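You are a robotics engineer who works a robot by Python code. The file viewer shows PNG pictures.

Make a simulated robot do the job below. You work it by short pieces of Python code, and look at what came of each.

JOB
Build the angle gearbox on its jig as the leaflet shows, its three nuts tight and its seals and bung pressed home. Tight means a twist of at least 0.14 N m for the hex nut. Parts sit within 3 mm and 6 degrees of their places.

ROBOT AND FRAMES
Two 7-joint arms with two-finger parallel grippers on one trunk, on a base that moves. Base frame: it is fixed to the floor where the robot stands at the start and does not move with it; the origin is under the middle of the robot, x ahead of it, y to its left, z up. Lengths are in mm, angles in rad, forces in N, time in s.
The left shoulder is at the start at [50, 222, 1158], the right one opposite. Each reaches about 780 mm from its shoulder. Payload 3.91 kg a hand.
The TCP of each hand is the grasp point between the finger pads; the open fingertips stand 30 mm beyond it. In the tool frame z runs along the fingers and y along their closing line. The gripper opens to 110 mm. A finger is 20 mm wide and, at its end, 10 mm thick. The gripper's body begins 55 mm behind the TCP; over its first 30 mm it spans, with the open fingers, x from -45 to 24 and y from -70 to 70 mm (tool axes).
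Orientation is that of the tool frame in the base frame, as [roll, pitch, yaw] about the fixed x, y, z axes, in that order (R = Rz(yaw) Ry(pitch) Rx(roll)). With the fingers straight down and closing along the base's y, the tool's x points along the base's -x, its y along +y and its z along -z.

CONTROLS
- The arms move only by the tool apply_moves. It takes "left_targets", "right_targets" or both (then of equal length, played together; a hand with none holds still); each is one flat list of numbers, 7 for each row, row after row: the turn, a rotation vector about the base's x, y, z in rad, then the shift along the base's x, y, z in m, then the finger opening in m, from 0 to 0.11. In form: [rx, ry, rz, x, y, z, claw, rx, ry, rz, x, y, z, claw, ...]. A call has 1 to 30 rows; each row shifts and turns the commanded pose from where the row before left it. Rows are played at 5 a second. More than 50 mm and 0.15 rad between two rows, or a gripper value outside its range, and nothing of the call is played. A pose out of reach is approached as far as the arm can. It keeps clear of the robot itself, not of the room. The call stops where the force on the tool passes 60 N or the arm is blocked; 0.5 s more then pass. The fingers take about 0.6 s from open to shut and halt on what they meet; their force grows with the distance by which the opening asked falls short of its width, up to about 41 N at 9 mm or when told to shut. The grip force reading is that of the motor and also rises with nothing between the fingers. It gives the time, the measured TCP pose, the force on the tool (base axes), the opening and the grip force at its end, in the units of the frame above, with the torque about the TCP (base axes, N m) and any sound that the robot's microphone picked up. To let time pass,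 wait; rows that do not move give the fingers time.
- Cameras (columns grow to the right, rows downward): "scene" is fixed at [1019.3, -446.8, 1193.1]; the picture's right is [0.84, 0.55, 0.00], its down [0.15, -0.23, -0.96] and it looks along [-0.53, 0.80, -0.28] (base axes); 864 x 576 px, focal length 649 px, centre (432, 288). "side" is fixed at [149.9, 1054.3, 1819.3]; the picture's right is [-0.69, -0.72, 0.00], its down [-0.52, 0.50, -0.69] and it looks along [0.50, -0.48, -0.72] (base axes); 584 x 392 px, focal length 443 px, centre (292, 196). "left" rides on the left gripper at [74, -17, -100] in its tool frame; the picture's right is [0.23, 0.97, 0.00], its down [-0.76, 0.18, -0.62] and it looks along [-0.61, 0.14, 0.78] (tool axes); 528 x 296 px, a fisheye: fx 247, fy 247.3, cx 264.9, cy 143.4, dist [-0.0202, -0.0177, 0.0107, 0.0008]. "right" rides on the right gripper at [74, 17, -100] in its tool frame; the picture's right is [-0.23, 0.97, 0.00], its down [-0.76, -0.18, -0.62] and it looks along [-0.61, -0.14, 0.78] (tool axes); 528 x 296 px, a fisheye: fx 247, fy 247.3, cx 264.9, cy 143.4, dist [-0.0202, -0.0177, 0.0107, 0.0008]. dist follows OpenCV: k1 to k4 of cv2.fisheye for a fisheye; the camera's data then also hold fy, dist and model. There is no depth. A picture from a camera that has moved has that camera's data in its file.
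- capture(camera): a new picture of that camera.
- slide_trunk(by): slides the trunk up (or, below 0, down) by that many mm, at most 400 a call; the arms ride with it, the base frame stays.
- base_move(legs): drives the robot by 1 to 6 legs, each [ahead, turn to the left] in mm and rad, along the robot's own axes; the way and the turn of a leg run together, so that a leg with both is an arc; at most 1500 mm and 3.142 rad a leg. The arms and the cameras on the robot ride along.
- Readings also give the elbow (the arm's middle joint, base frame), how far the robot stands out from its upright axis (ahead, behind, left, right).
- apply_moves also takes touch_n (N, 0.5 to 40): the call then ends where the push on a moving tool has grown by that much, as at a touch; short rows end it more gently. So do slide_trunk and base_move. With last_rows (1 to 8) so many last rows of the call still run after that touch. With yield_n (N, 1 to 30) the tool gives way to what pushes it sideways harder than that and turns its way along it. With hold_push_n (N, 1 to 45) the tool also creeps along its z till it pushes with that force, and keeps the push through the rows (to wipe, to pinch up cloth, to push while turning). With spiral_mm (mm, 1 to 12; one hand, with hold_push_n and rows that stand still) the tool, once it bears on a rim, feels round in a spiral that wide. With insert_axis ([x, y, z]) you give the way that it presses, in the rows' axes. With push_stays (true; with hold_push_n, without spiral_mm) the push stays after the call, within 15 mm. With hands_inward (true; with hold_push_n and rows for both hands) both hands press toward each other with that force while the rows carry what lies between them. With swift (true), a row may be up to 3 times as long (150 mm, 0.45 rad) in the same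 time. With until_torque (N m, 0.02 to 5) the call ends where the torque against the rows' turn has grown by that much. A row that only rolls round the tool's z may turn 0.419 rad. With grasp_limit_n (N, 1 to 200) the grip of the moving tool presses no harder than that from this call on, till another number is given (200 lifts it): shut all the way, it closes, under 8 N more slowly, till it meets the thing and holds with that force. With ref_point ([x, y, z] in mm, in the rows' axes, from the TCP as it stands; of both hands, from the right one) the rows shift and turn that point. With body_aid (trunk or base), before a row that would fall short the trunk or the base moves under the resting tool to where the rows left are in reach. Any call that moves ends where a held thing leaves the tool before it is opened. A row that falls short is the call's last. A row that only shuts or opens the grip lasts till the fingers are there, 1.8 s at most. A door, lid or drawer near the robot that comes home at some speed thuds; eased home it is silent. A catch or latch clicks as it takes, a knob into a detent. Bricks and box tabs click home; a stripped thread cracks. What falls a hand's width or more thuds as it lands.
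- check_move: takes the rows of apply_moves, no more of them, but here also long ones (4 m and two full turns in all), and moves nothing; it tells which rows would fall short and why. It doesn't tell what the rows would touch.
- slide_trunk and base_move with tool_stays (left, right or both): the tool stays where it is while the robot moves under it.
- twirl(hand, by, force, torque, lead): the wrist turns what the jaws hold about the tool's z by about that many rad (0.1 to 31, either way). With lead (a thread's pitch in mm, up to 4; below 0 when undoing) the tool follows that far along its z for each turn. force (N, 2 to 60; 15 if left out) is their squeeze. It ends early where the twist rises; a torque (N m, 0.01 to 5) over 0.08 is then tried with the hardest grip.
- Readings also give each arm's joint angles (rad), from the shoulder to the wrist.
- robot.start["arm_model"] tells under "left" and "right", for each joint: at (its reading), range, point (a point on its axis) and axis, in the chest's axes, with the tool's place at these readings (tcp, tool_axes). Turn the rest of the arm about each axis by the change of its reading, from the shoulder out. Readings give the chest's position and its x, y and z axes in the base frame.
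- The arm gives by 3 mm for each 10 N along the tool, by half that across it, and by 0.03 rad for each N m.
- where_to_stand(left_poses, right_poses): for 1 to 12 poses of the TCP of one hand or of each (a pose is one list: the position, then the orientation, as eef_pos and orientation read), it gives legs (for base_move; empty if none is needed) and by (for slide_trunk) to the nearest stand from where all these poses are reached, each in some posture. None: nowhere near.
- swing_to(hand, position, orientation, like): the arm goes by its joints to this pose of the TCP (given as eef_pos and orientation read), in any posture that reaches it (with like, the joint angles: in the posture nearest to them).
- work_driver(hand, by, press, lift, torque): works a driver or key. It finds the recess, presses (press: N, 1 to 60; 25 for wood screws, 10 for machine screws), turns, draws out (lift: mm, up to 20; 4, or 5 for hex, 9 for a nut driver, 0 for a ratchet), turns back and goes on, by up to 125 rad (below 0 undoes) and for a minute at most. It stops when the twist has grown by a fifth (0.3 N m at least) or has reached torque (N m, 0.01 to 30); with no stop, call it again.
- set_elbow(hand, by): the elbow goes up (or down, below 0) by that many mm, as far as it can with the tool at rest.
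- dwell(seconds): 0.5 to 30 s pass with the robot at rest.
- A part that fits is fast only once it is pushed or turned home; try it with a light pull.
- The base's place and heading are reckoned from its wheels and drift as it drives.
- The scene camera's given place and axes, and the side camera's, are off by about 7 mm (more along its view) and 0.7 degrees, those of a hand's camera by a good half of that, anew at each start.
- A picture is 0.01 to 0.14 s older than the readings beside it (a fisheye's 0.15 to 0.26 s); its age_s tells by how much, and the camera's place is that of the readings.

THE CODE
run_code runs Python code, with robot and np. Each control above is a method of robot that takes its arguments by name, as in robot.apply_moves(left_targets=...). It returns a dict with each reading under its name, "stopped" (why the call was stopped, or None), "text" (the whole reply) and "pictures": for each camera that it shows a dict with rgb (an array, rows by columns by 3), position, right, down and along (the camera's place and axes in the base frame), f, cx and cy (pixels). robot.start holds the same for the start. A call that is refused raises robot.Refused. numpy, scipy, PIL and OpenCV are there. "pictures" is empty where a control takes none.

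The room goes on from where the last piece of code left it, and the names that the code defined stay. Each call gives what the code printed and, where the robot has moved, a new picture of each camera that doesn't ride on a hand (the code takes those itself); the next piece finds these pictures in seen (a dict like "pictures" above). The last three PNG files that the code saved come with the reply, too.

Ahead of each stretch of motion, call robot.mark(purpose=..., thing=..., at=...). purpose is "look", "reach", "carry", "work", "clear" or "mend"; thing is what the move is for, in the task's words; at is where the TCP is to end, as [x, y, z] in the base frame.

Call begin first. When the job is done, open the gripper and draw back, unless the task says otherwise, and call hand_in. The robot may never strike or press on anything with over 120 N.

Request:
begin()

```text
The code runs in /workdir/runs/start0.
clock: 0.0
left_eef_pos: [279.8, 290.3, 1176.5]
left_orientation: [-3.141, 0.002, 3.141]
left_wrist_force: [-0.6, 0.5, -0.3]
left_wrist_torque: [0.01, 0.0, -0.02]
left_finger_gap: 109.9
left_grip_force: 0.2
left_joint angles: [0.105, 2.182, 0.417, 2.135, -0.782, 1.625, -2.454]
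left_elbow: [49.9, 461.2, 1334.3]
right_eef_pos: [402.5, -19.9, 1154.0]
right_orientation: [3.14, 0.001, -3.141]
right_wrist_force: [0.0, -0.2, 0.6]
right_wrist_torque: [-0.02, -0.02, 0.02]
right_finger_gap: 110.2
right_grip_force: 0.1
right_joint angles: [1.817, 0.251, -1.26, 1.545, -1.325, 1.939, -1.765]
right_elbow: [333.4, -277.7, 1235.2]
trunk travel left (down, up): [-400.0, 82.0]
robot x, y, heading: [2.2, 0.3, 0.003]
stands out: [448.0, 293.0, 536.0, 342.0]
chest position: [-1.0, -0.6, 1157.9]
chest axes: [[1.0, 0.0, 0.0], [0.0, 1.0, 0.0], [0.0, 0.0, 1.0]]
at 0 s; pictures: scene, side
```

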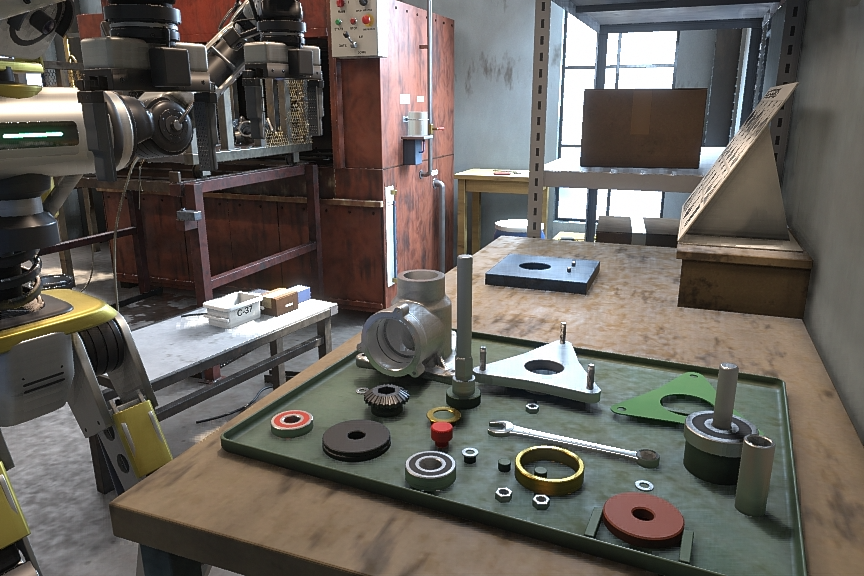

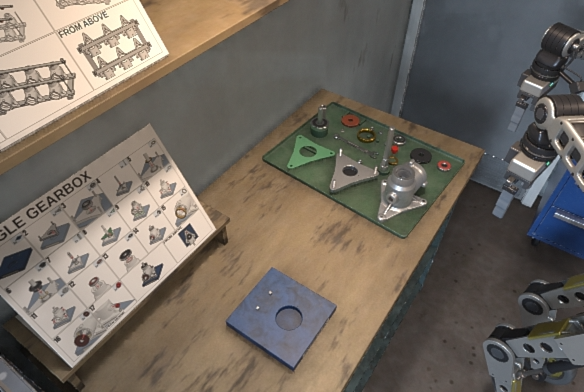

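```python
import numpy as np, cv2
from PIL import Image
print(robot.start.keys())
for k,v in robot.start.items():
    if k not in('pictures',): print(k, v)
for k,v in robot.start['pictures'].items():
    print(k,{a:b for a,b in v.items() if a!='rgb'})
P0=robot.start['pictures']
Image.fromarray(P0['scene']['rgb']).save('scene0.png')
Image.fromarray(P0['side']['rgb']).save('side0.png')
l=robot.capture(camera='left'); r=robot.capture(camera='right')
print(l.keys()); print(l['text'])
for n,x in (('left',l),('right',r)):
    p=x['pictures'][n]
    print({a:b for a,b in p.items() if a!='rgb'})
    Image.fromarray(p['rgb']).resize((1056,592),Image.LANCZOS).save(n+'0.png')
Image.fromarray(P0['side']['rgb'][110:392,0:250]).resize((1250,1410),Image.LANCZOS).save('leaf0.png')
```

```text
dict_keys(['stopped', 'text', 'clock', 'left_eef_pos', 'left_orientation', 'left_wrist_force', 'left_wrist_torque', 'left_finger_gap', 'left_grip_force', 'left_joint angles', 'left_elbow', 'right_eef_pos', 'right_orientation', 'right_wrist_force', 'right_wrist_torque', 'right_finger_gap', 'right_grip_force', 'right_joint angles', 'right_elbow', 'trunk travel left (down, up)', 'robot x, y, heading', 'stands out', 'chest position', 'chest axes', 'pictures', 'arm_model'])
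stopped None
text clock: 0.0
left_eef_pos: [279.8, 290.3, 1176.5]
left_orientation: [-3.141, 0.002, 3.141]
left_wrist_force: [-0.6, 0.5, -0.3]
left_wrist_torque: [0.01, 0.0, -0.02]
left_finger_gap: 109.9
left_grip_force: 0.2
left_joint angles: [0.105, 2.182, 0.417, 2.135, -0.782, 1.625, -2.454]
left_elbow: [49.9, 461.2, 1334.3]
right_eef_pos: [402.5, -19.9, 1154.0]
right_orientation: [3.14, 0.001, -3.141]
right_wrist_force: [0.0, -0.2, 0.6]
right_wrist_torque: [-0.02, -0.02, 0.02]
right_finger_gap: 110.2
right_grip_force: 0.1
right_joint angles: [1.817, 0.251, -1.26, 1.545, -1.325, 1.939, -1.765]
right_elbow: [333.4, -277.7, 1235.2]
trunk travel left (down, up): [-400.0, 82.0]
robot x, y, heading: [2.2, 0.3, 0.003]
stands out: [448.0, 293.0, 536.0, 342.0]
chest position: [-1.0, -0.6, 1157.9]
chest axes: [[1.0, 0.0, 0.0], [0.0, 1.0, 0.0], [0.0, 0.0, 1.0]]
clock 0.0
left_eef_pos [279.8, 290.3, 1176.5]
left_orientation [-3.141, 0.002, 3.141]
left_wrist_force [-0.6, 0.5, -0.3]
left_wrist_torque [0.01, 0.0, -0.02]
left_finger_gap 109.9
left_grip_force 0.2
left_joint angles [0.105, 2.182, 0.417, 2.135, -0.782, 1.625, -2.454]
left_elbow [49.9, 461.2, 1334.3]
right_eef_pos [402.5, -19.9, 1154.0]
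right_orientation [3.14, 0.001, -3.141]
right_wrist_force [0.0, -0.2, 0.6]
right_wrist_torque [-0.02, -0.02, 0.02]
right_finger_gap 110.2
right_grip_force 0.1
right_joint angles [1.817, 0.251, -1.26, 1.545, -1.325, 1.939, -1.765]
right_elbow [333.4, -277.7, 1235.2]
trunk travel left (down, up) [-400.0, 82.0]
robot x, y, heading [2.2, 0.3, 0.003]
stands out [448.0, 293.0, 536.0, 342.0]
chest position [-1.0, -0.6, 1157.9]
chest axes [[1.0, 0.0, 0.0], [0.0, 1.0, 0.0], [0.0, 0.0, 1.0]]
arm_model {'left': {'at': [0.10489, 2.18166, 0.41696, 2.13419, -0.78103, 1.6249, -2.45376], 'range': [[-1.15192, 2.96706], [-0.40143, 2.56563], [-2.56563, 2.56563], [0.03491, 2.51327], [-2.86234, 2.86234], [-2.00713, 2.00713], [-3.00197, 3.00197]], 'point': [[50.0, 157.8, 0.0], [50.0, 222.2, 0.0], [44.6, 295.4, 50.9], [49.6, 461.4, 178.3], [129.1, 414.3, 197.6], [280.1, 290.2, 208.4], [280.2, 290.2, 153.4]], 'axis': [[0.0, -1.0, 0.0], [0.9945, 0.0, 0.1046], [0.06, -0.8191, -0.5704], [0.4812, 0.5244, -0.7025], [-0.7715, 0.6339, -0.0552], [0.6348, 0.7727, 0.0007], [-0.0014, 0.0002, 1.0]], 'slides': [False, False, False, False, False, False, False], 'tcp': [280.4, 290.1, 18.4], 'tool_axes': [[-1.0, -0.0001, -0.0014], [-0.0001, 1.0, -0.0002], [0.0014, -0.0002, -1.0]]}, 'right': {'at': [1.81671, 0.2508, -1.261, 1.54479, -1.3254, 1.93819, -1.76383], 'range': [[-1.15192, 2.96706], [-0.40143, 2.56563], [-2.56563, 2.56563], [0.03491, 2.51327], [-2.86234, 2.86234], [-2.00713, 2.00713], [-3.00197, 3.00197]], 'point': [[50.0, -157.8, 0.0], [50.0, -222.2, 0.0], [133.9, -244.4, 21.1], [332.7, -277.6, 77.3], [367.9, -198.7, 114.9], [403.1, -19.3, 185.3], [403.1, -19.3, 130.3]], 'axis': [[0.0, -1.0, 0.0], [0.2435, 0.0, -0.9699], [0.9396, -0.2482, 0.2359], [-0.3053, -0.2954, 0.9053], [0.1793, 0.9158, 0.3593],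 [-0.9814, 0.1921, 0.0001], [-0.0001, 0.0001, -1.0]], 'slides': [False, False, False, False, False, False, False], 'tcp': [403.0, -19.3, -4.7], 'tool_axes': [[-1.0, 0.0003, 0.0001], [0.0003, 1.0, 0.0001], [-0.0001, 0.0001, -1.0]]}}
scene {'position': array([1019.3, -446.8, 1193.1]), 'right': array([0.8358, 0.5491, 0.    ]), 'down': array([ 0.1523, -0.2318, -0.9608]), 'along': array([-0.5275,  0.803 , -0.2774]), 'f': 649.3, 'cx': 432.0, 'cy': 288.0, 'age_s': 0.108}
right {'position': array([ 328.8,   -3.3, 1253.3]), 'right': array([ 2.273e-01,  9.738e-01, -2.000e-04]), 'down': array([ 0.7612, -0.1776,  0.6237]), 'along': array([ 0.6074, -0.1419, -0.7816]), 'f': 247.0, 'cx': 264.9, 'cy': 143.4, 'fy': 247.3, 'dist': array([-0.0202, -0.0177,  0.0107,  0.0008]), 'model': 'fisheye', 'age_s': 0.222}
left {'position': array([ 207.8,  273.8, 1275.7]), 'right': array([-0.2275,  0.9738, -0.    ]), 'down': array([0.7611, 0.1778, 0.6237]), 'along': array([ 0.6073,  0.1419, -0.7817]), 'f': 247.0, 'cx': 264.9, 'cy': 143.4, 'fy': 247.3, 'dist': array([-0.0202, -0.0177,  0.0107,  0.0008]), 'model': 'fisheye', 'age_s': 0.24}
side {'position': array([ 149.9, 1054.3, 1819.3]), 'right': array([-0.6945, -0.7195,  0.    ]), 'down': array([-0.5195,  0.5015, -0.6918]), 'along': array([ 0.4977, -0.4805, -0.7221]), 'f': 442.9, 'cx': 292.0, 'cy': 196.0, 'age_s': 0.088}
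dict_keys(['stopped', 'text', 'taken', 'pictures'])
taken
{'position': array([ 207.8,  273.8, 1275.7]), 'right': array([-0.2275,  0.9738, -0.    ]), 'down': array([0.7611, 0.1778, 0.6237]), 'along': array([ 0.6073,  0.1419, -0.7817]), 'f': 247.0, 'cx': 264.9, 'cy': 143.4, 'fy': 247.3, 'dist': array([-0.0202, -0.0177,  0.0107,  0.0008]), 'model': 'fisheye', 'age_s': 0.24}
{'position': array([ 328.8,   -3.3, 1253.3]), 'right': array([ 2.273e-01,  9.738e-01, -2.000e-04]), 'down': array([ 0.7612, -0.1776,  0.6237]), 'along': array([ 0.6074, -0.1419, -0.7816]), 'f': 247.0, 'cx': 264.9, 'cy': 143.4, 'fy': 247.3, 'dist': array([-0.0202, -0.0177,  0.0107,  0.0008]), 'model': 'fisheye', 'age_s': 0.222}
at 0 s; pictures: left0.png, right0.png, leaf0.png
```

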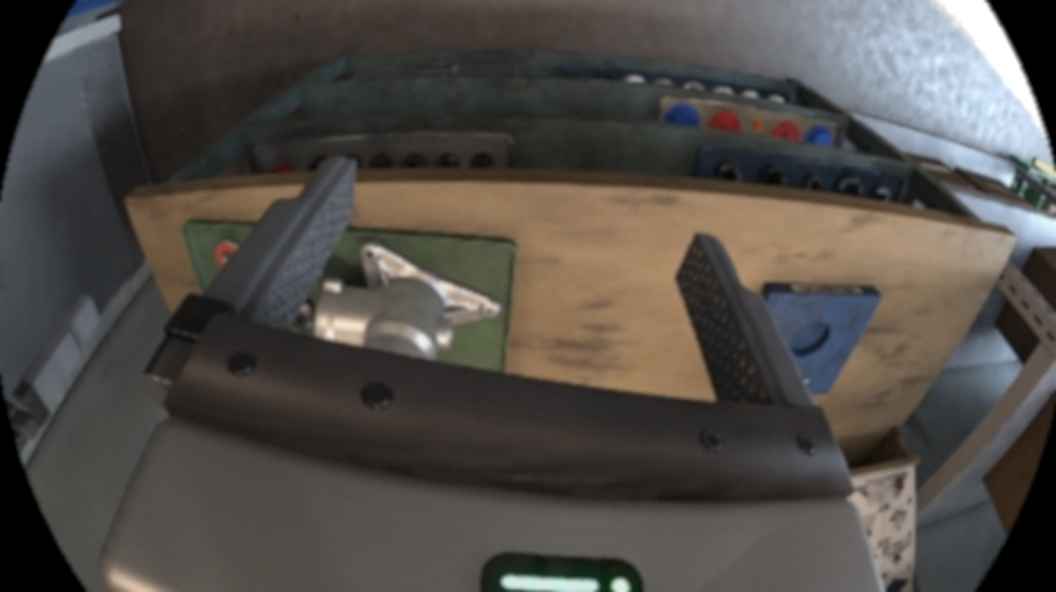

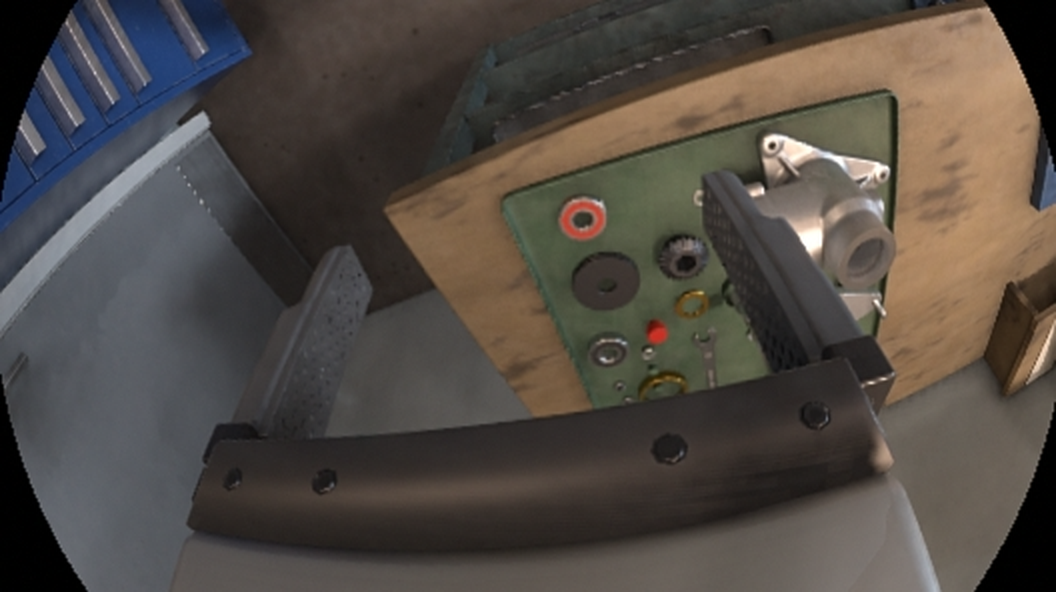

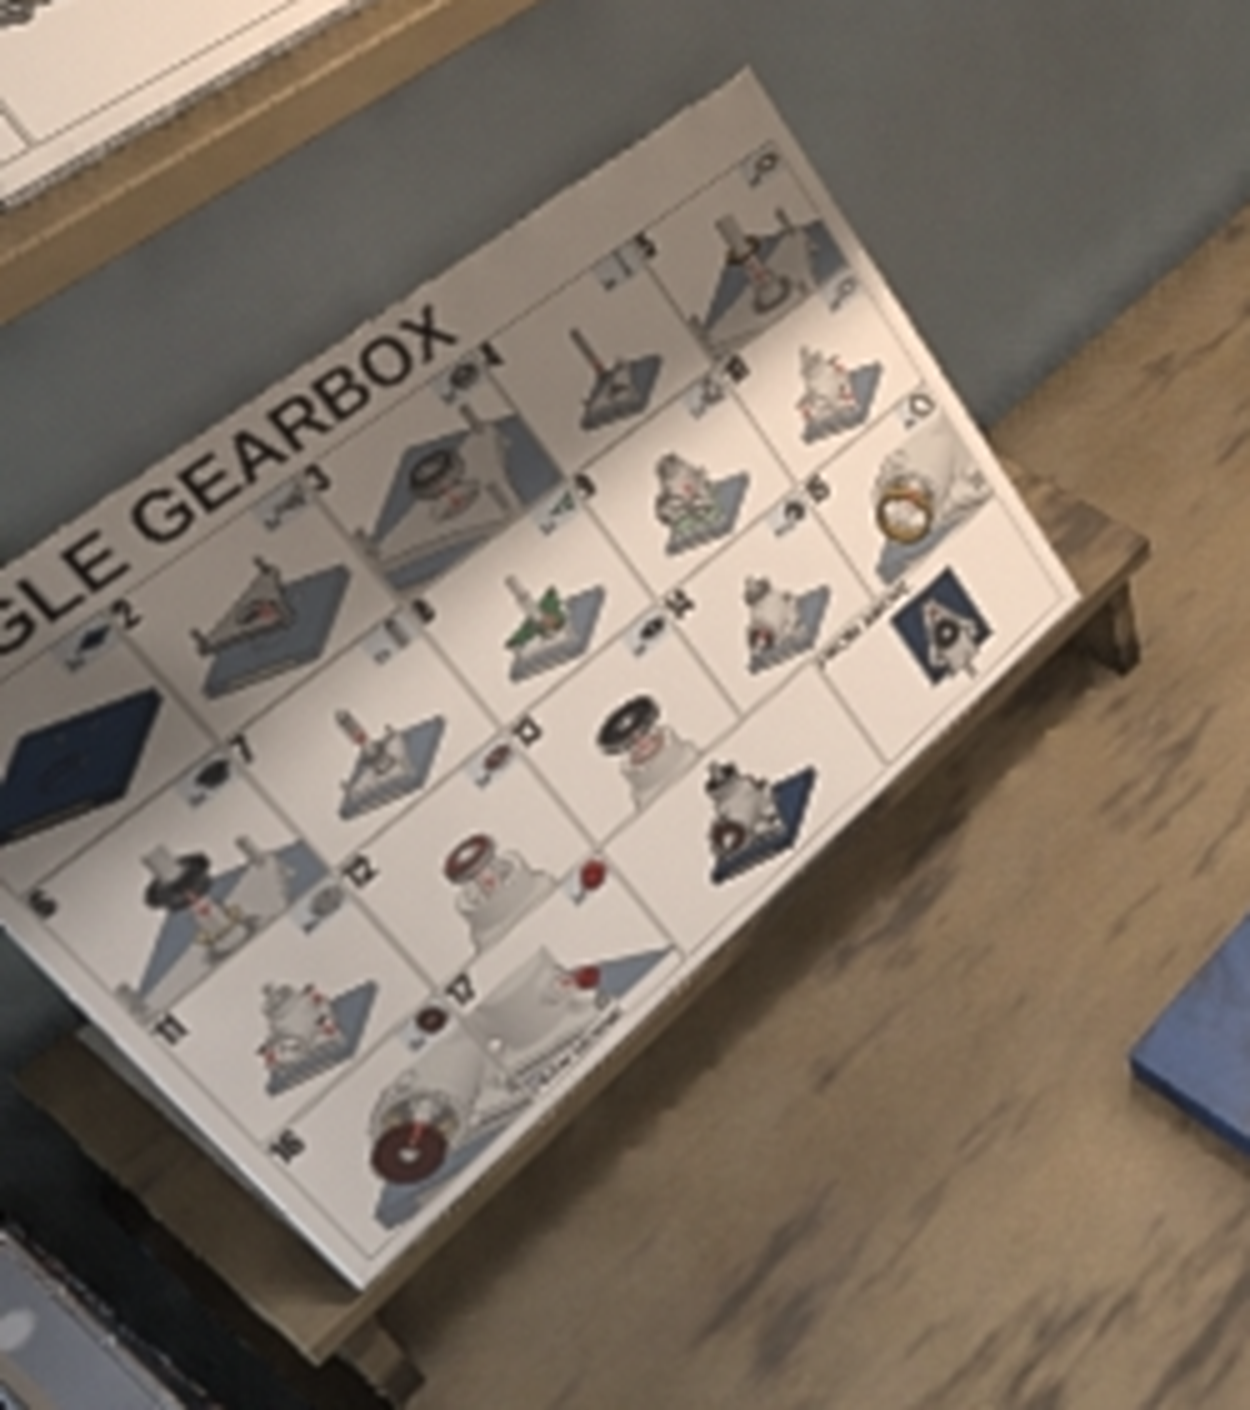

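```python
from scipy.spatial.transform import Rotation as Rot
def ray(p,u,v):
    if p.get('model')=='fisheye':
        K=np.array([[p['f'],0,p['cx']],[0,p['fy'],p['cy']],[0,0,1.]])
        x=(u-p['cx'])/p['f']; y=(v-p['cy'])/p['fy']; td=np.hypot(x,y); k=p['dist']; th=td
        for i in range(30):
            f=th*(1+k[0]*th**2+k[1]*th**4+k[2]*th**6+k[3]*th**8)-td
            df=1+3*k[0]*th**2+5*k[1]*th**4+7*k[2]*th**6+9*k[3]*th**8
            th-=f/df
        s=np.sin(th)/max(td,1e-9)
        d=np.array(p['right'])*x*s+np.array(p['down'])*y*s+np.array(p['along'])*np.cos(th)
    else:
        d=np.array(p['right'])*(u-p['cx'])/p['f']+np.array(p['down'])*(v-p['cy'])/p['f']+np.array(p['along'])
    return np.array(p['position'],float), d/np.linalg.norm(d)
def proj(p,X):
    X=np.atleast_2d(np.array(X,float))-np.array(p['position'])
    x=X@np.array(p['right']); y=X@np.array(p['down']); z=X@np.array(p['along'])
    if p.get('model')=='fisheye':
        r=np.hypot(x,y); th=np.arctan2(r,z); k=p['dist']
        td=th*(1+k[0]*th**2+k[1]*th**4+k[2]*th**6+k[3]*th**8)
        s=td/np.maximum(r,1e-9)
        return np.stack([p['cx']+p['f']*x*s,p['cy']+p['fy']*y*s],-1)
    return np.stack([p['cx']+p['f']*x/z,p['cy']+p['f']*y/z],-1)
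def onz(p,u,v,z):
    o,d=ray(p,u,v); return o+d*(z-o[2])/d[2]
def tri(*obs):
    A=np.zeros((3,3)); b=np.zeros(3); rs=[]
    for p,u,v in obs:
        o,d=ray(p,u,v); M=np.eye(3)-np.outer(d,d); A+=M; b+=M@o; rs.append((o,M))
    X=np.linalg.solve(A,b)
    return X.round(1),[round(float(np.linalg.norm(M@(X-o))),1) for o,M in rs]
def crop(p,x0,y0,x1,y1,s,name,grid=None,gain=1.0):
    im=p['rgb'] if isinstance(p,dict) else p
    c=cv2.resize(im[y0:y1,x0:x1],None,fx=s,fy=s,interpolation=cv2.INTER_CUBIC)
    c=np.clip(c*gain,0,255).astype(np.uint8).copy()
    if grid:
        for x in range((x0//grid+1)*grid,x1,grid):
            X=int((x-x0+.5)*s); cv2.line(c,(X,0),(X,8),(255,255,0),1); cv2.putText(c,str(x),(X-12,20),0,0.4,(255,255,0),1)
        for y in range((y0//grid+1)*grid,y1,grid):
            Y=int((y-y0+.5)*s); cv2.line(c,(0,Y),(8,Y),(255,255,0),1); cv2.putText(c,str(y),(10,Y+4),0,0.4,(255,255,0),1)
    Image.fromarray(c).save(name)
S0=P0['scene']; D0=P0['side']; L0=l['pictures']['left']; R0=r['pictures']['right']
crop(S0,250,240,530,520,5,'a.png',20)
crop(S0,470,300,810,576,4,'b.png',20)
crop(D0,255,90,475,245,6,'c.png',10)
print(tri((S0,535,266),(D0,289,318)))
print(tri((S0,292,418),(D0,444,166),(R0,291,109)))
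print(tri((S0,442,428),(D0,395,149),(R0,328.5,166)))
print(tri((S0,643,514),(D0,350,120)))
print(tri((S0,111,504),(D0,484,152),(R0,192,104)))
```

```text
(array([513.1, 704.9, 881. ]), [6.5, 6.5])
(array([559.5, -10.6, 873.7]), [2.1, 2.7, 2.2])
(array([710.6,  45.2, 882.4]), [2.6, 4.0, 3.1])
(array([918.5,  22.3, 877.3]), [5.0, 5.0])
(array([ 515.2, -189.1,  854.6]), [0.4, 1.2, 1.1])
at 0 s; pictures: a.png, b.png, c.png
```

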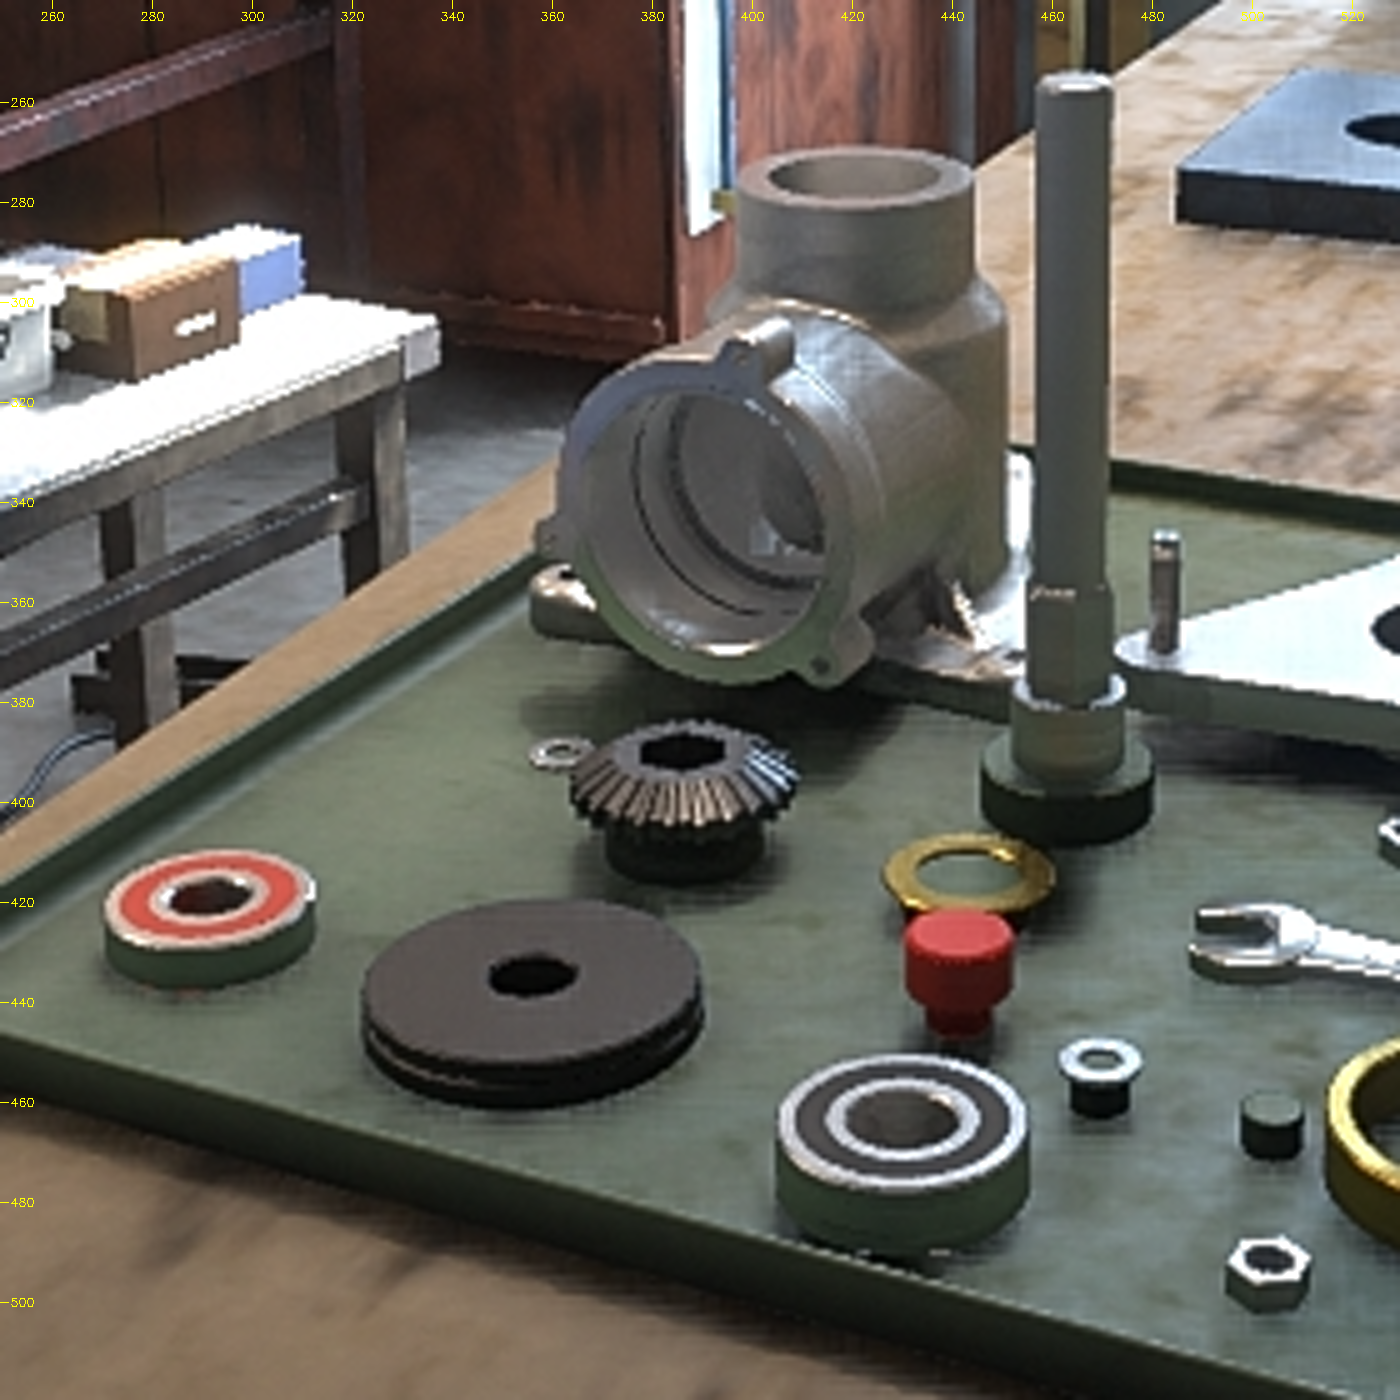

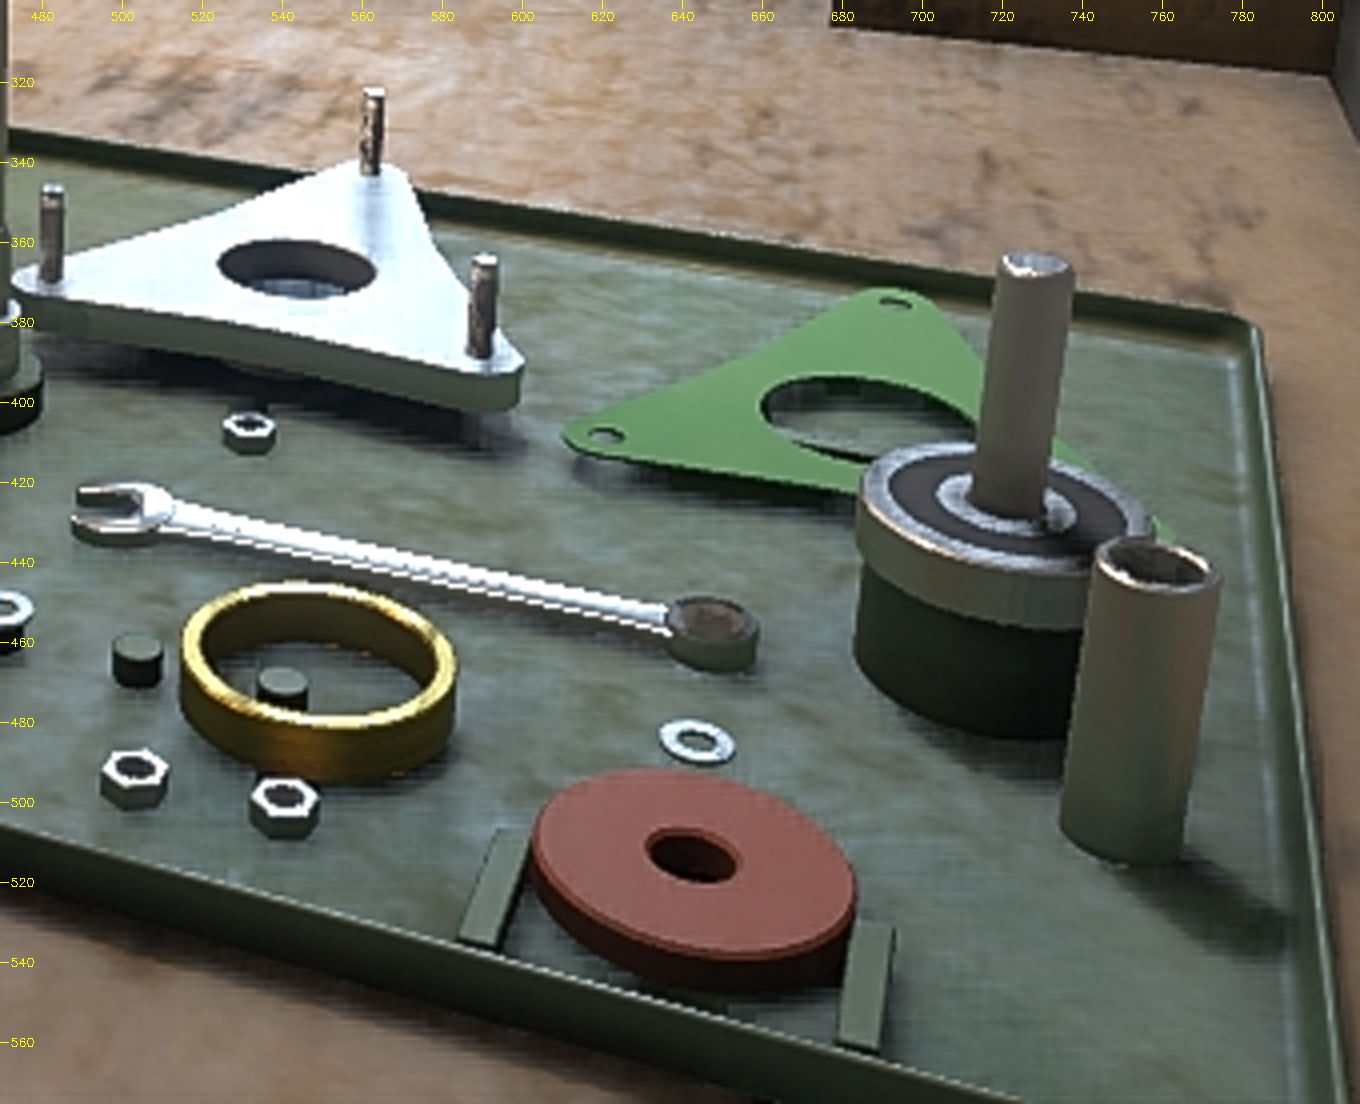

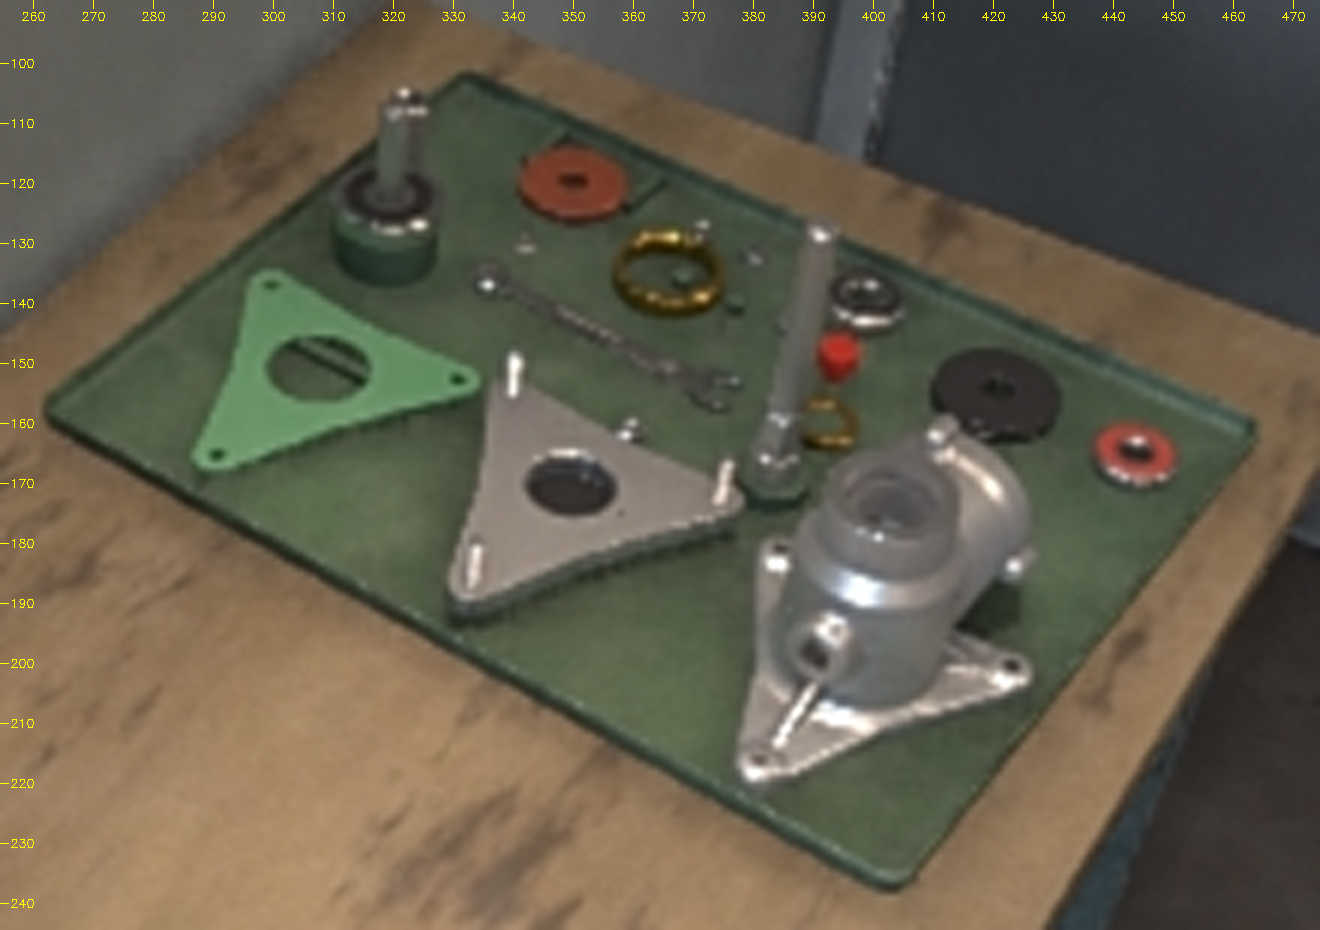

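```python
def rect(p,z,x0,x1,y0,y1,res,name=None,grid=50):
    # top view: image up = +x, image left = +y
    xs=np.arange(x1,x0,-res); ys=np.arange(y1,y0,-res)
    XX,YY=np.meshgrid(xs,ys,indexing='ij')
    uv=proj(p,np.stack([XX.ravel(),YY.ravel(),np.full(XX.size,z)],-1)).reshape(*XX.shape,2).astype(np.float32)
    im=cv2.remap(p['rgb'],uv[...,0],uv[...,1],cv2.INTER_CUBIC).copy()
    if grid:
        for x in np.arange(np.ceil(x0/grid)*grid,x1,grid):
            Y=int((x1-x)/res); cv2.line(im,(0,Y),(10,Y),(255,255,0),1); cv2.putText(im,str(int(x)),(12,Y+4),0,0.4,(255,255,0),1)
        for y in np.arange(np.ceil(y0/grid)*grid,y1,grid):
            X=int((y1-y)/res); cv2.line(im,(X,0),(X,10),(255,255,0),1); cv2.putText(im,str(int(y)),(X-12,22),0,0.4,(255,255,0),1)
    if name: Image.fromarray(im).save(name)
    return im
rect(D0,858,100,1300,-350,1250,1.2,'a.png',100)
rect(S0,858,100,1300,-350,1250,1.2,'b.png',100)
crop(S0,470,70,830,330,4,'c.png',20)
print(tri((S0,797,84),(D0,150,124)))
print(tri((S0,678,236),(D0,215,230)))
print(tri((S0,768,88),(D0,150,124)))
```

```text
(array([ 919.7,  734.7, 1224.7]), [9.2, 9.2])
(array([774.8, 707.4, 971.9]), [6.3, 6.3])
(array([ 888.3,  742.8, 1230.5]), [23.5, 23.5])
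at 0 s; pictures: a.png, b.png, c.png
```

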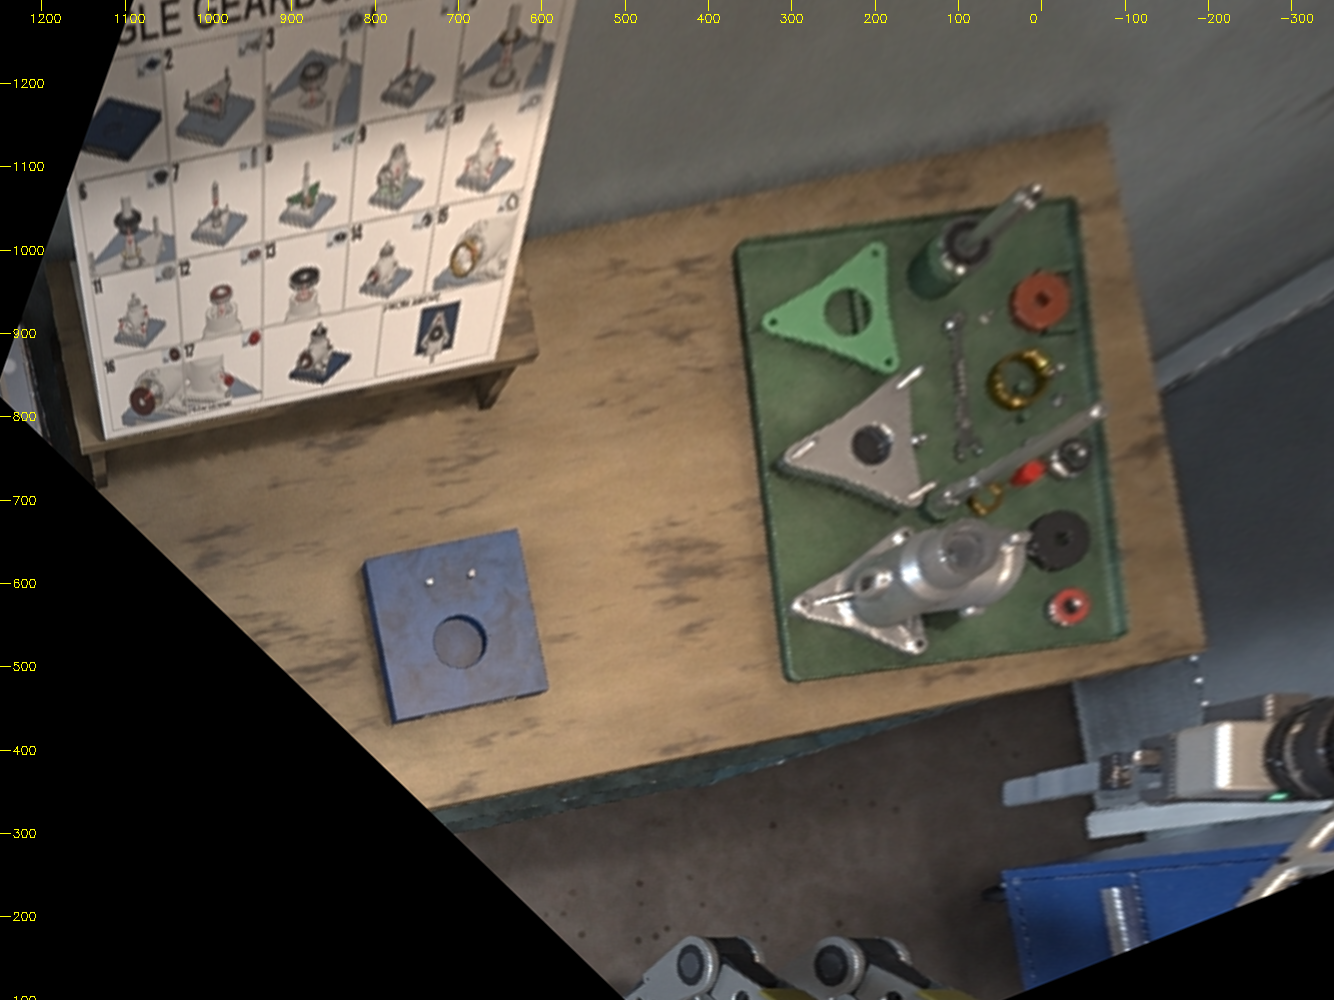

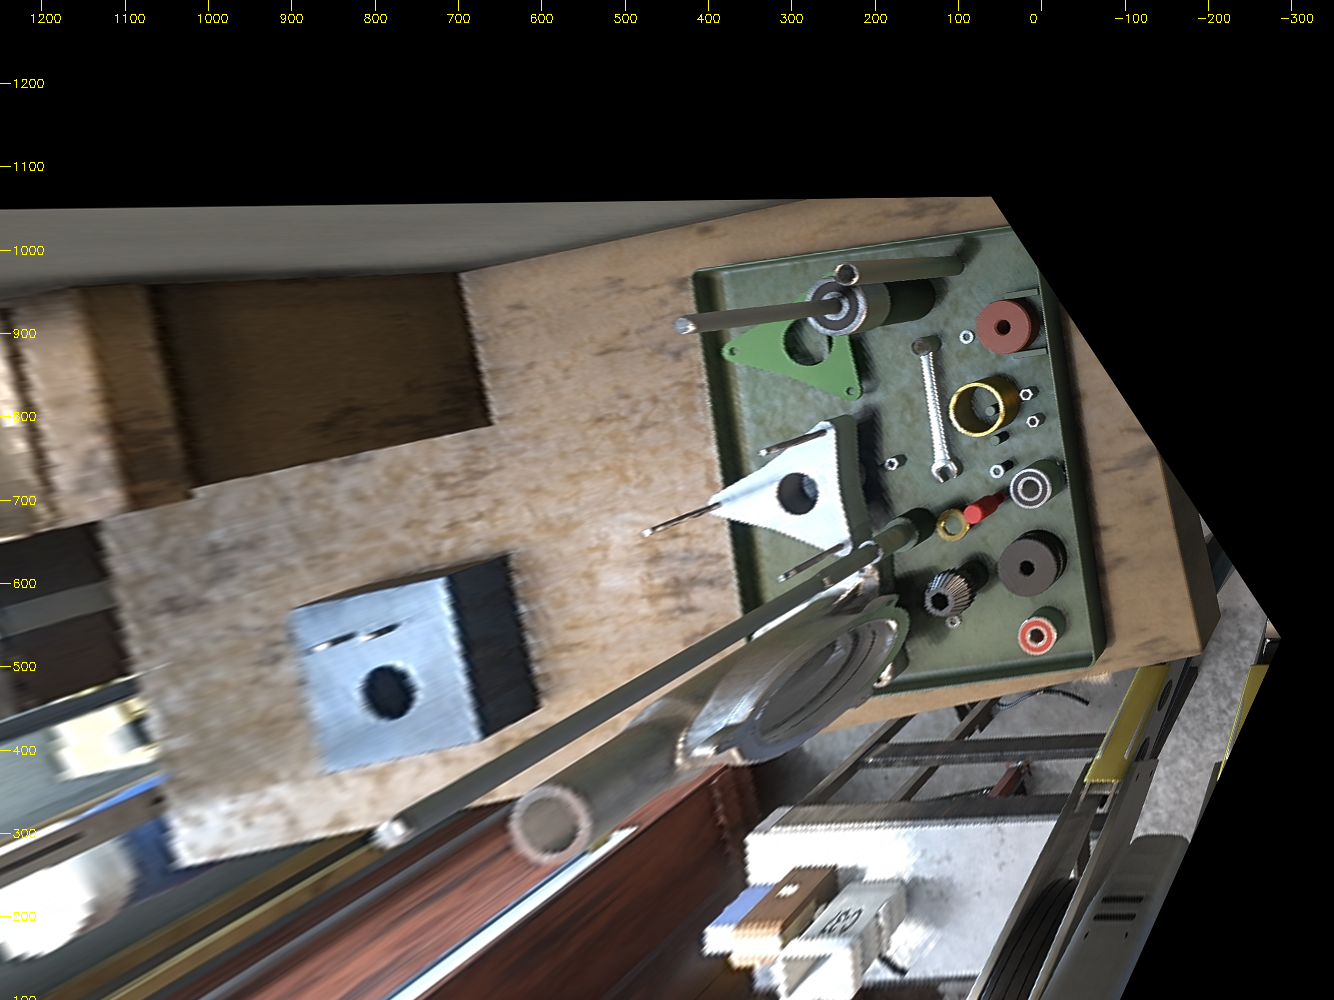

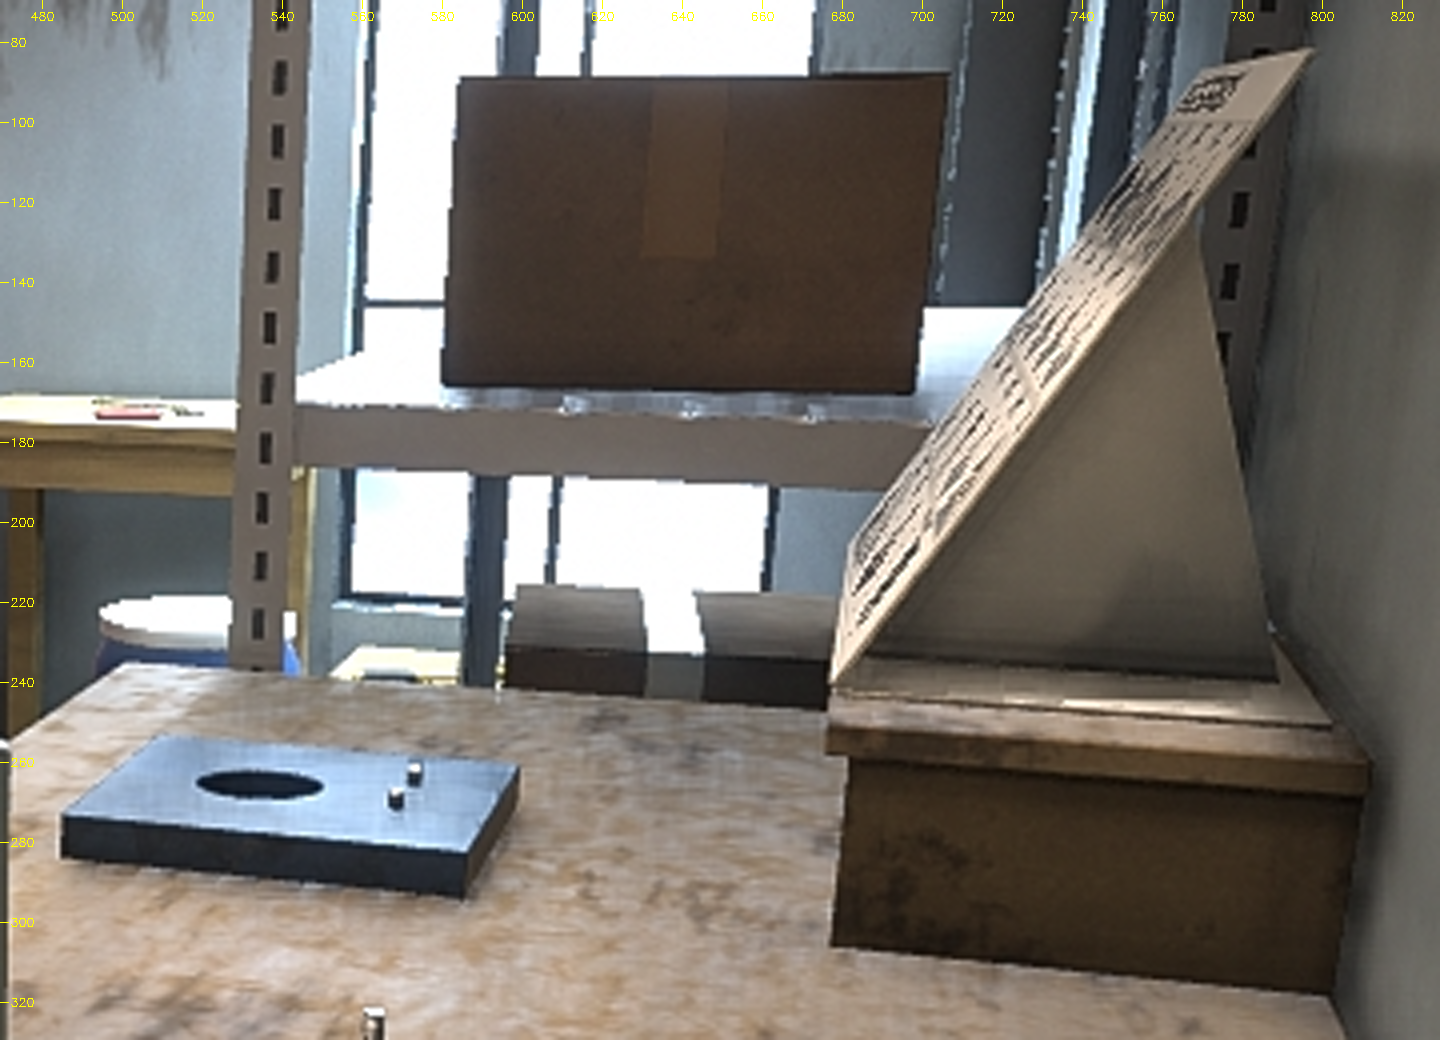

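```python
crop(S0,0,0,330,576,2,'a.png',40,1.3)
crop(D0,400,0,584,392,3,'b.png',20,1.4)
crop(R0,0,0,528,296,2.5,'c.png',40,1.5) if False else None
down=[np.pi,0,np.pi]
for nm,pos in dict(tube=[985,95,900],cart=[945,140,930],plate=[745,230,890],jig=[513,705,900]).items():
    for h in ('left','right'):
        try:
            w=robot.where_to_stand(**{h+'_poses':[pos+down]})
            print(nm,h,w['text'])
        except Exception as e: print(nm,h,e)
```

```text
tube left legs: [[0.0, -0.541], [874.6, 0.0], [0.0, 0.541]]
by: 0.0
tube right legs: [[0.0, -0.541], [874.6, 0.0], [0.0, 2.112]]
by: 0.0
cart left legs: [[0.0, -0.541], [874.6, 0.0], [0.0, 0.541]]
by: 0.0
cart right legs: [[0.0, -0.541], [874.6, 0.0], [0.0, 2.112]]
by: 0.0
plate left legs: [[150.0, 0.0], [0.0, -0.524]]
by: 0.0
plate right legs: [[0.0, 0.464], [167.7, 0.0], [0.0, 0.583]]
by: 0.0
jig left legs: [[0.0, 1.25], [237.2, 0.0], [0.0, -1.25]]
by: 0.0
jig right legs: [[0.0, 1.374], [382.4, 0.0], [0.0, -0.326]]
by: 0.0
at 0 s; pictures: scene, side, a.png, b.png
```

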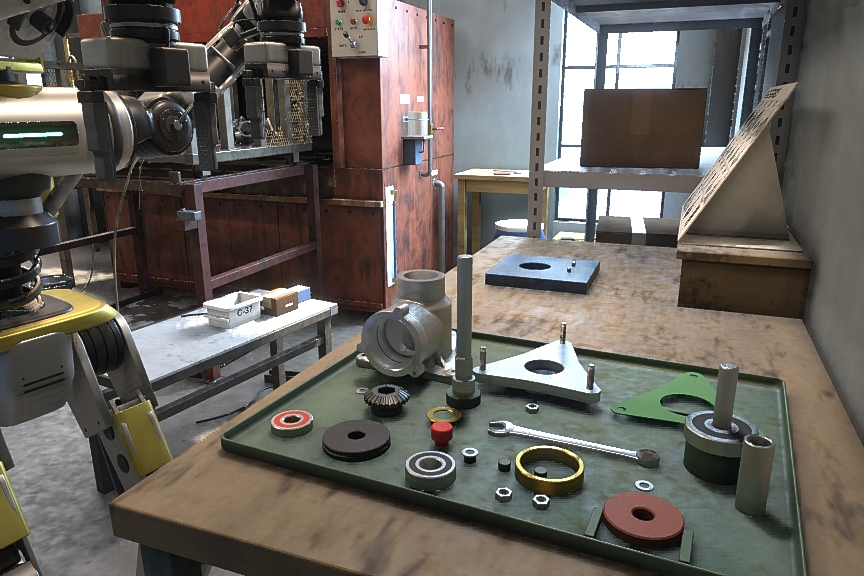

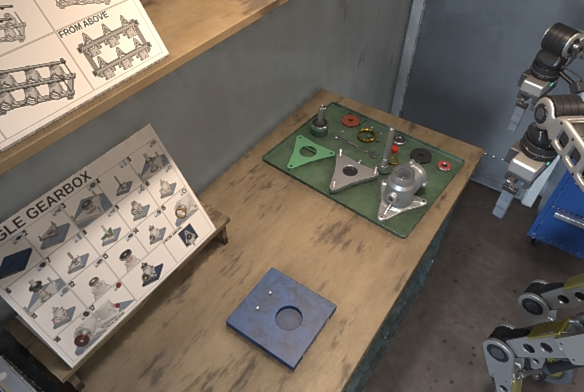

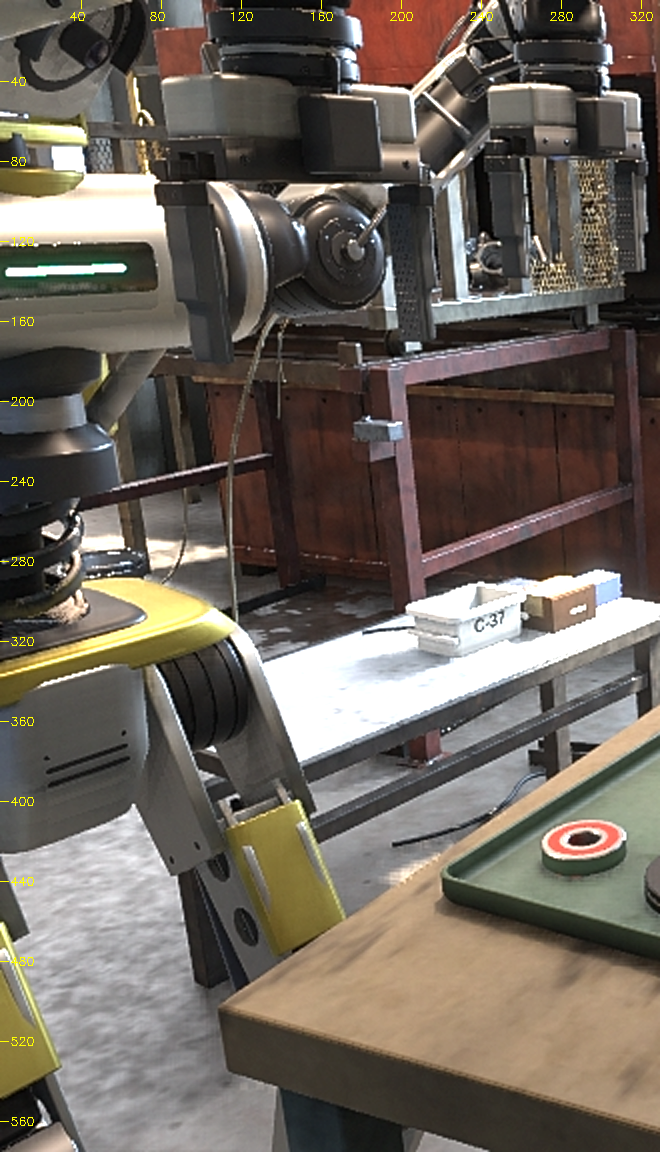

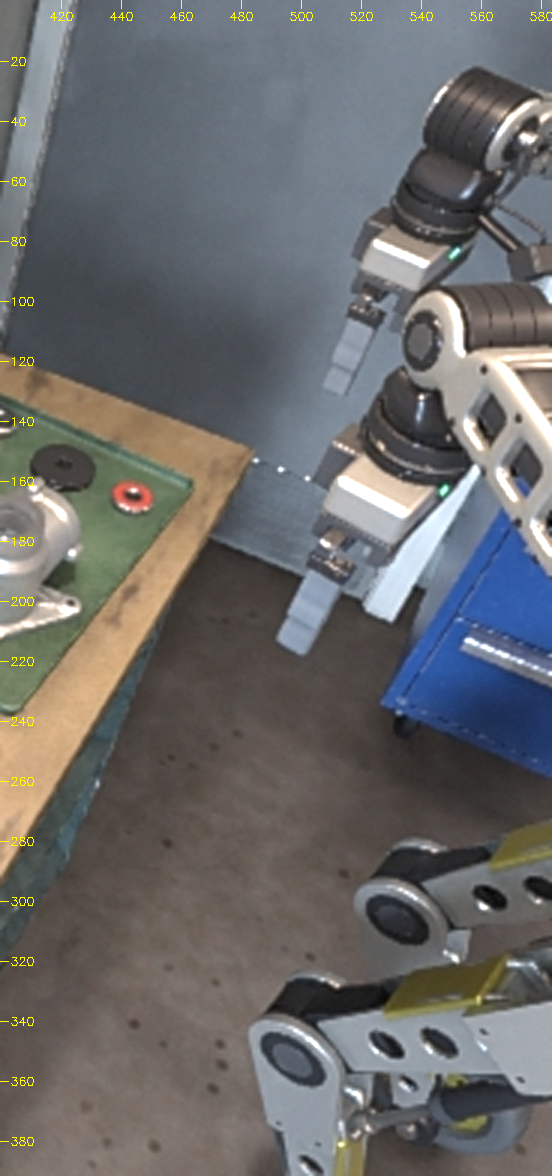

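```python
import time
TH=0.197; O2=np.array([515.,-189.]); U=np.array([np.cos(TH),np.sin(TH),0]); V=np.array([-np.sin(TH),np.cos(TH),0]); Z=np.array([0,0,1.])
def B(u,v,z): return np.array([O2[0],O2[1],0])+u*U+v*V+z*Z
def toB(X): X=np.array(X,float); d=X-np.array([O2[0],O2[1],0]); return np.array([d@U,d@V,d@Z]).round(1)
def stand_of(legs,x=2.2,y=0.3,h=0.003):
    for a,t in legs:
        x+=a*np.cos(h); y+=a*np.sin(h); h+=t
    return x,y,h
t0=time.time()
for u,v in [(400,300),(440,400),(470,500),(450,600),(480,700),(500,400),(520,500),(430,800),(460,250),(490,320),(540,600)]:
    w=robot.where_to_stand(right_poses=[list(B(u,v,890))+down])
    if w.get('legs') is None: print(u,v,None); continue
    x,y,h=stand_of(w['legs']); print((u,v),toB([x,y,0])[:2],round(h-TH,2),w['by'])
print(time.time()-t0)
# knees from side camera
for y in (240,220,200,180,160):
    o,d=ray(D0,498.5,351); print('Lknee',(o+d*(y-o[1])/d[1]).round())
for y in (-60,-80,-100,-120,-140):
    o,d=ray(D0,531,303.5); print('Rknee',(o+d*(y-o[1])/d[1]).round())
for z in (80,100,120): print('wheel',onz(D0,556,368,z).round())
print('edge',[toB(onz(D0,*q,856)) for q in [(484,152),(420,256),(345,390)]],[toB(onz(S0,*q,856)) for q in [(111,504),(220,431),(502,236)]])
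print('chest',toB(onz(D0,527,234,100)),toB(onz(D0,521,205,0)))
```

```text
(400, 300) [-304.2  330.7] 1.38 -100.0
(440, 400) [-304.2  330.7] 1.38 -100.0
470 500 None
(450, 600) [-305.2  713. ] 0.85 -100.0
480 700 None
500 400 None
520 500 None
(430, 800) [-305.2  713. ] 1.38 -100.0
(460, 250) [-304.2  330.7] 1.38 -100.0
490 320 None
540 600 None
6.619935035705566
Lknee [140. 240. 593.]
Lknee [140. 220. 563.]
Lknee [139. 200. 533.]
Lknee [139. 180. 503.]
Lknee [139. 160. 473.]
Rknee [145. -60. 492.]
Rknee [145. -80. 468.]
Rknee [ 145. -100.  444.]
Rknee [ 145. -120.  420.]
Rknee [ 145. -140.  396.]
wheel [ -57. -200.   80.]
wheel [ -55. -186.  100.]
wheel [ -53. -171.  120.]
edge [array([  1.2,   1.4, 856. ]), array([  4.3, 519.8, 856. ]), array([ -6.1, 936.6, 856. ])] [array([  1.5,  -1.5, 856. ]), array([  2.9, 139.1, 856. ]), array([  -7.5, 1249. ,  856. ])]
chest [-284.9 -513.3  100. ] [-211.8 -812.6    0. ]
at 0 s; pictures: scene, side
```

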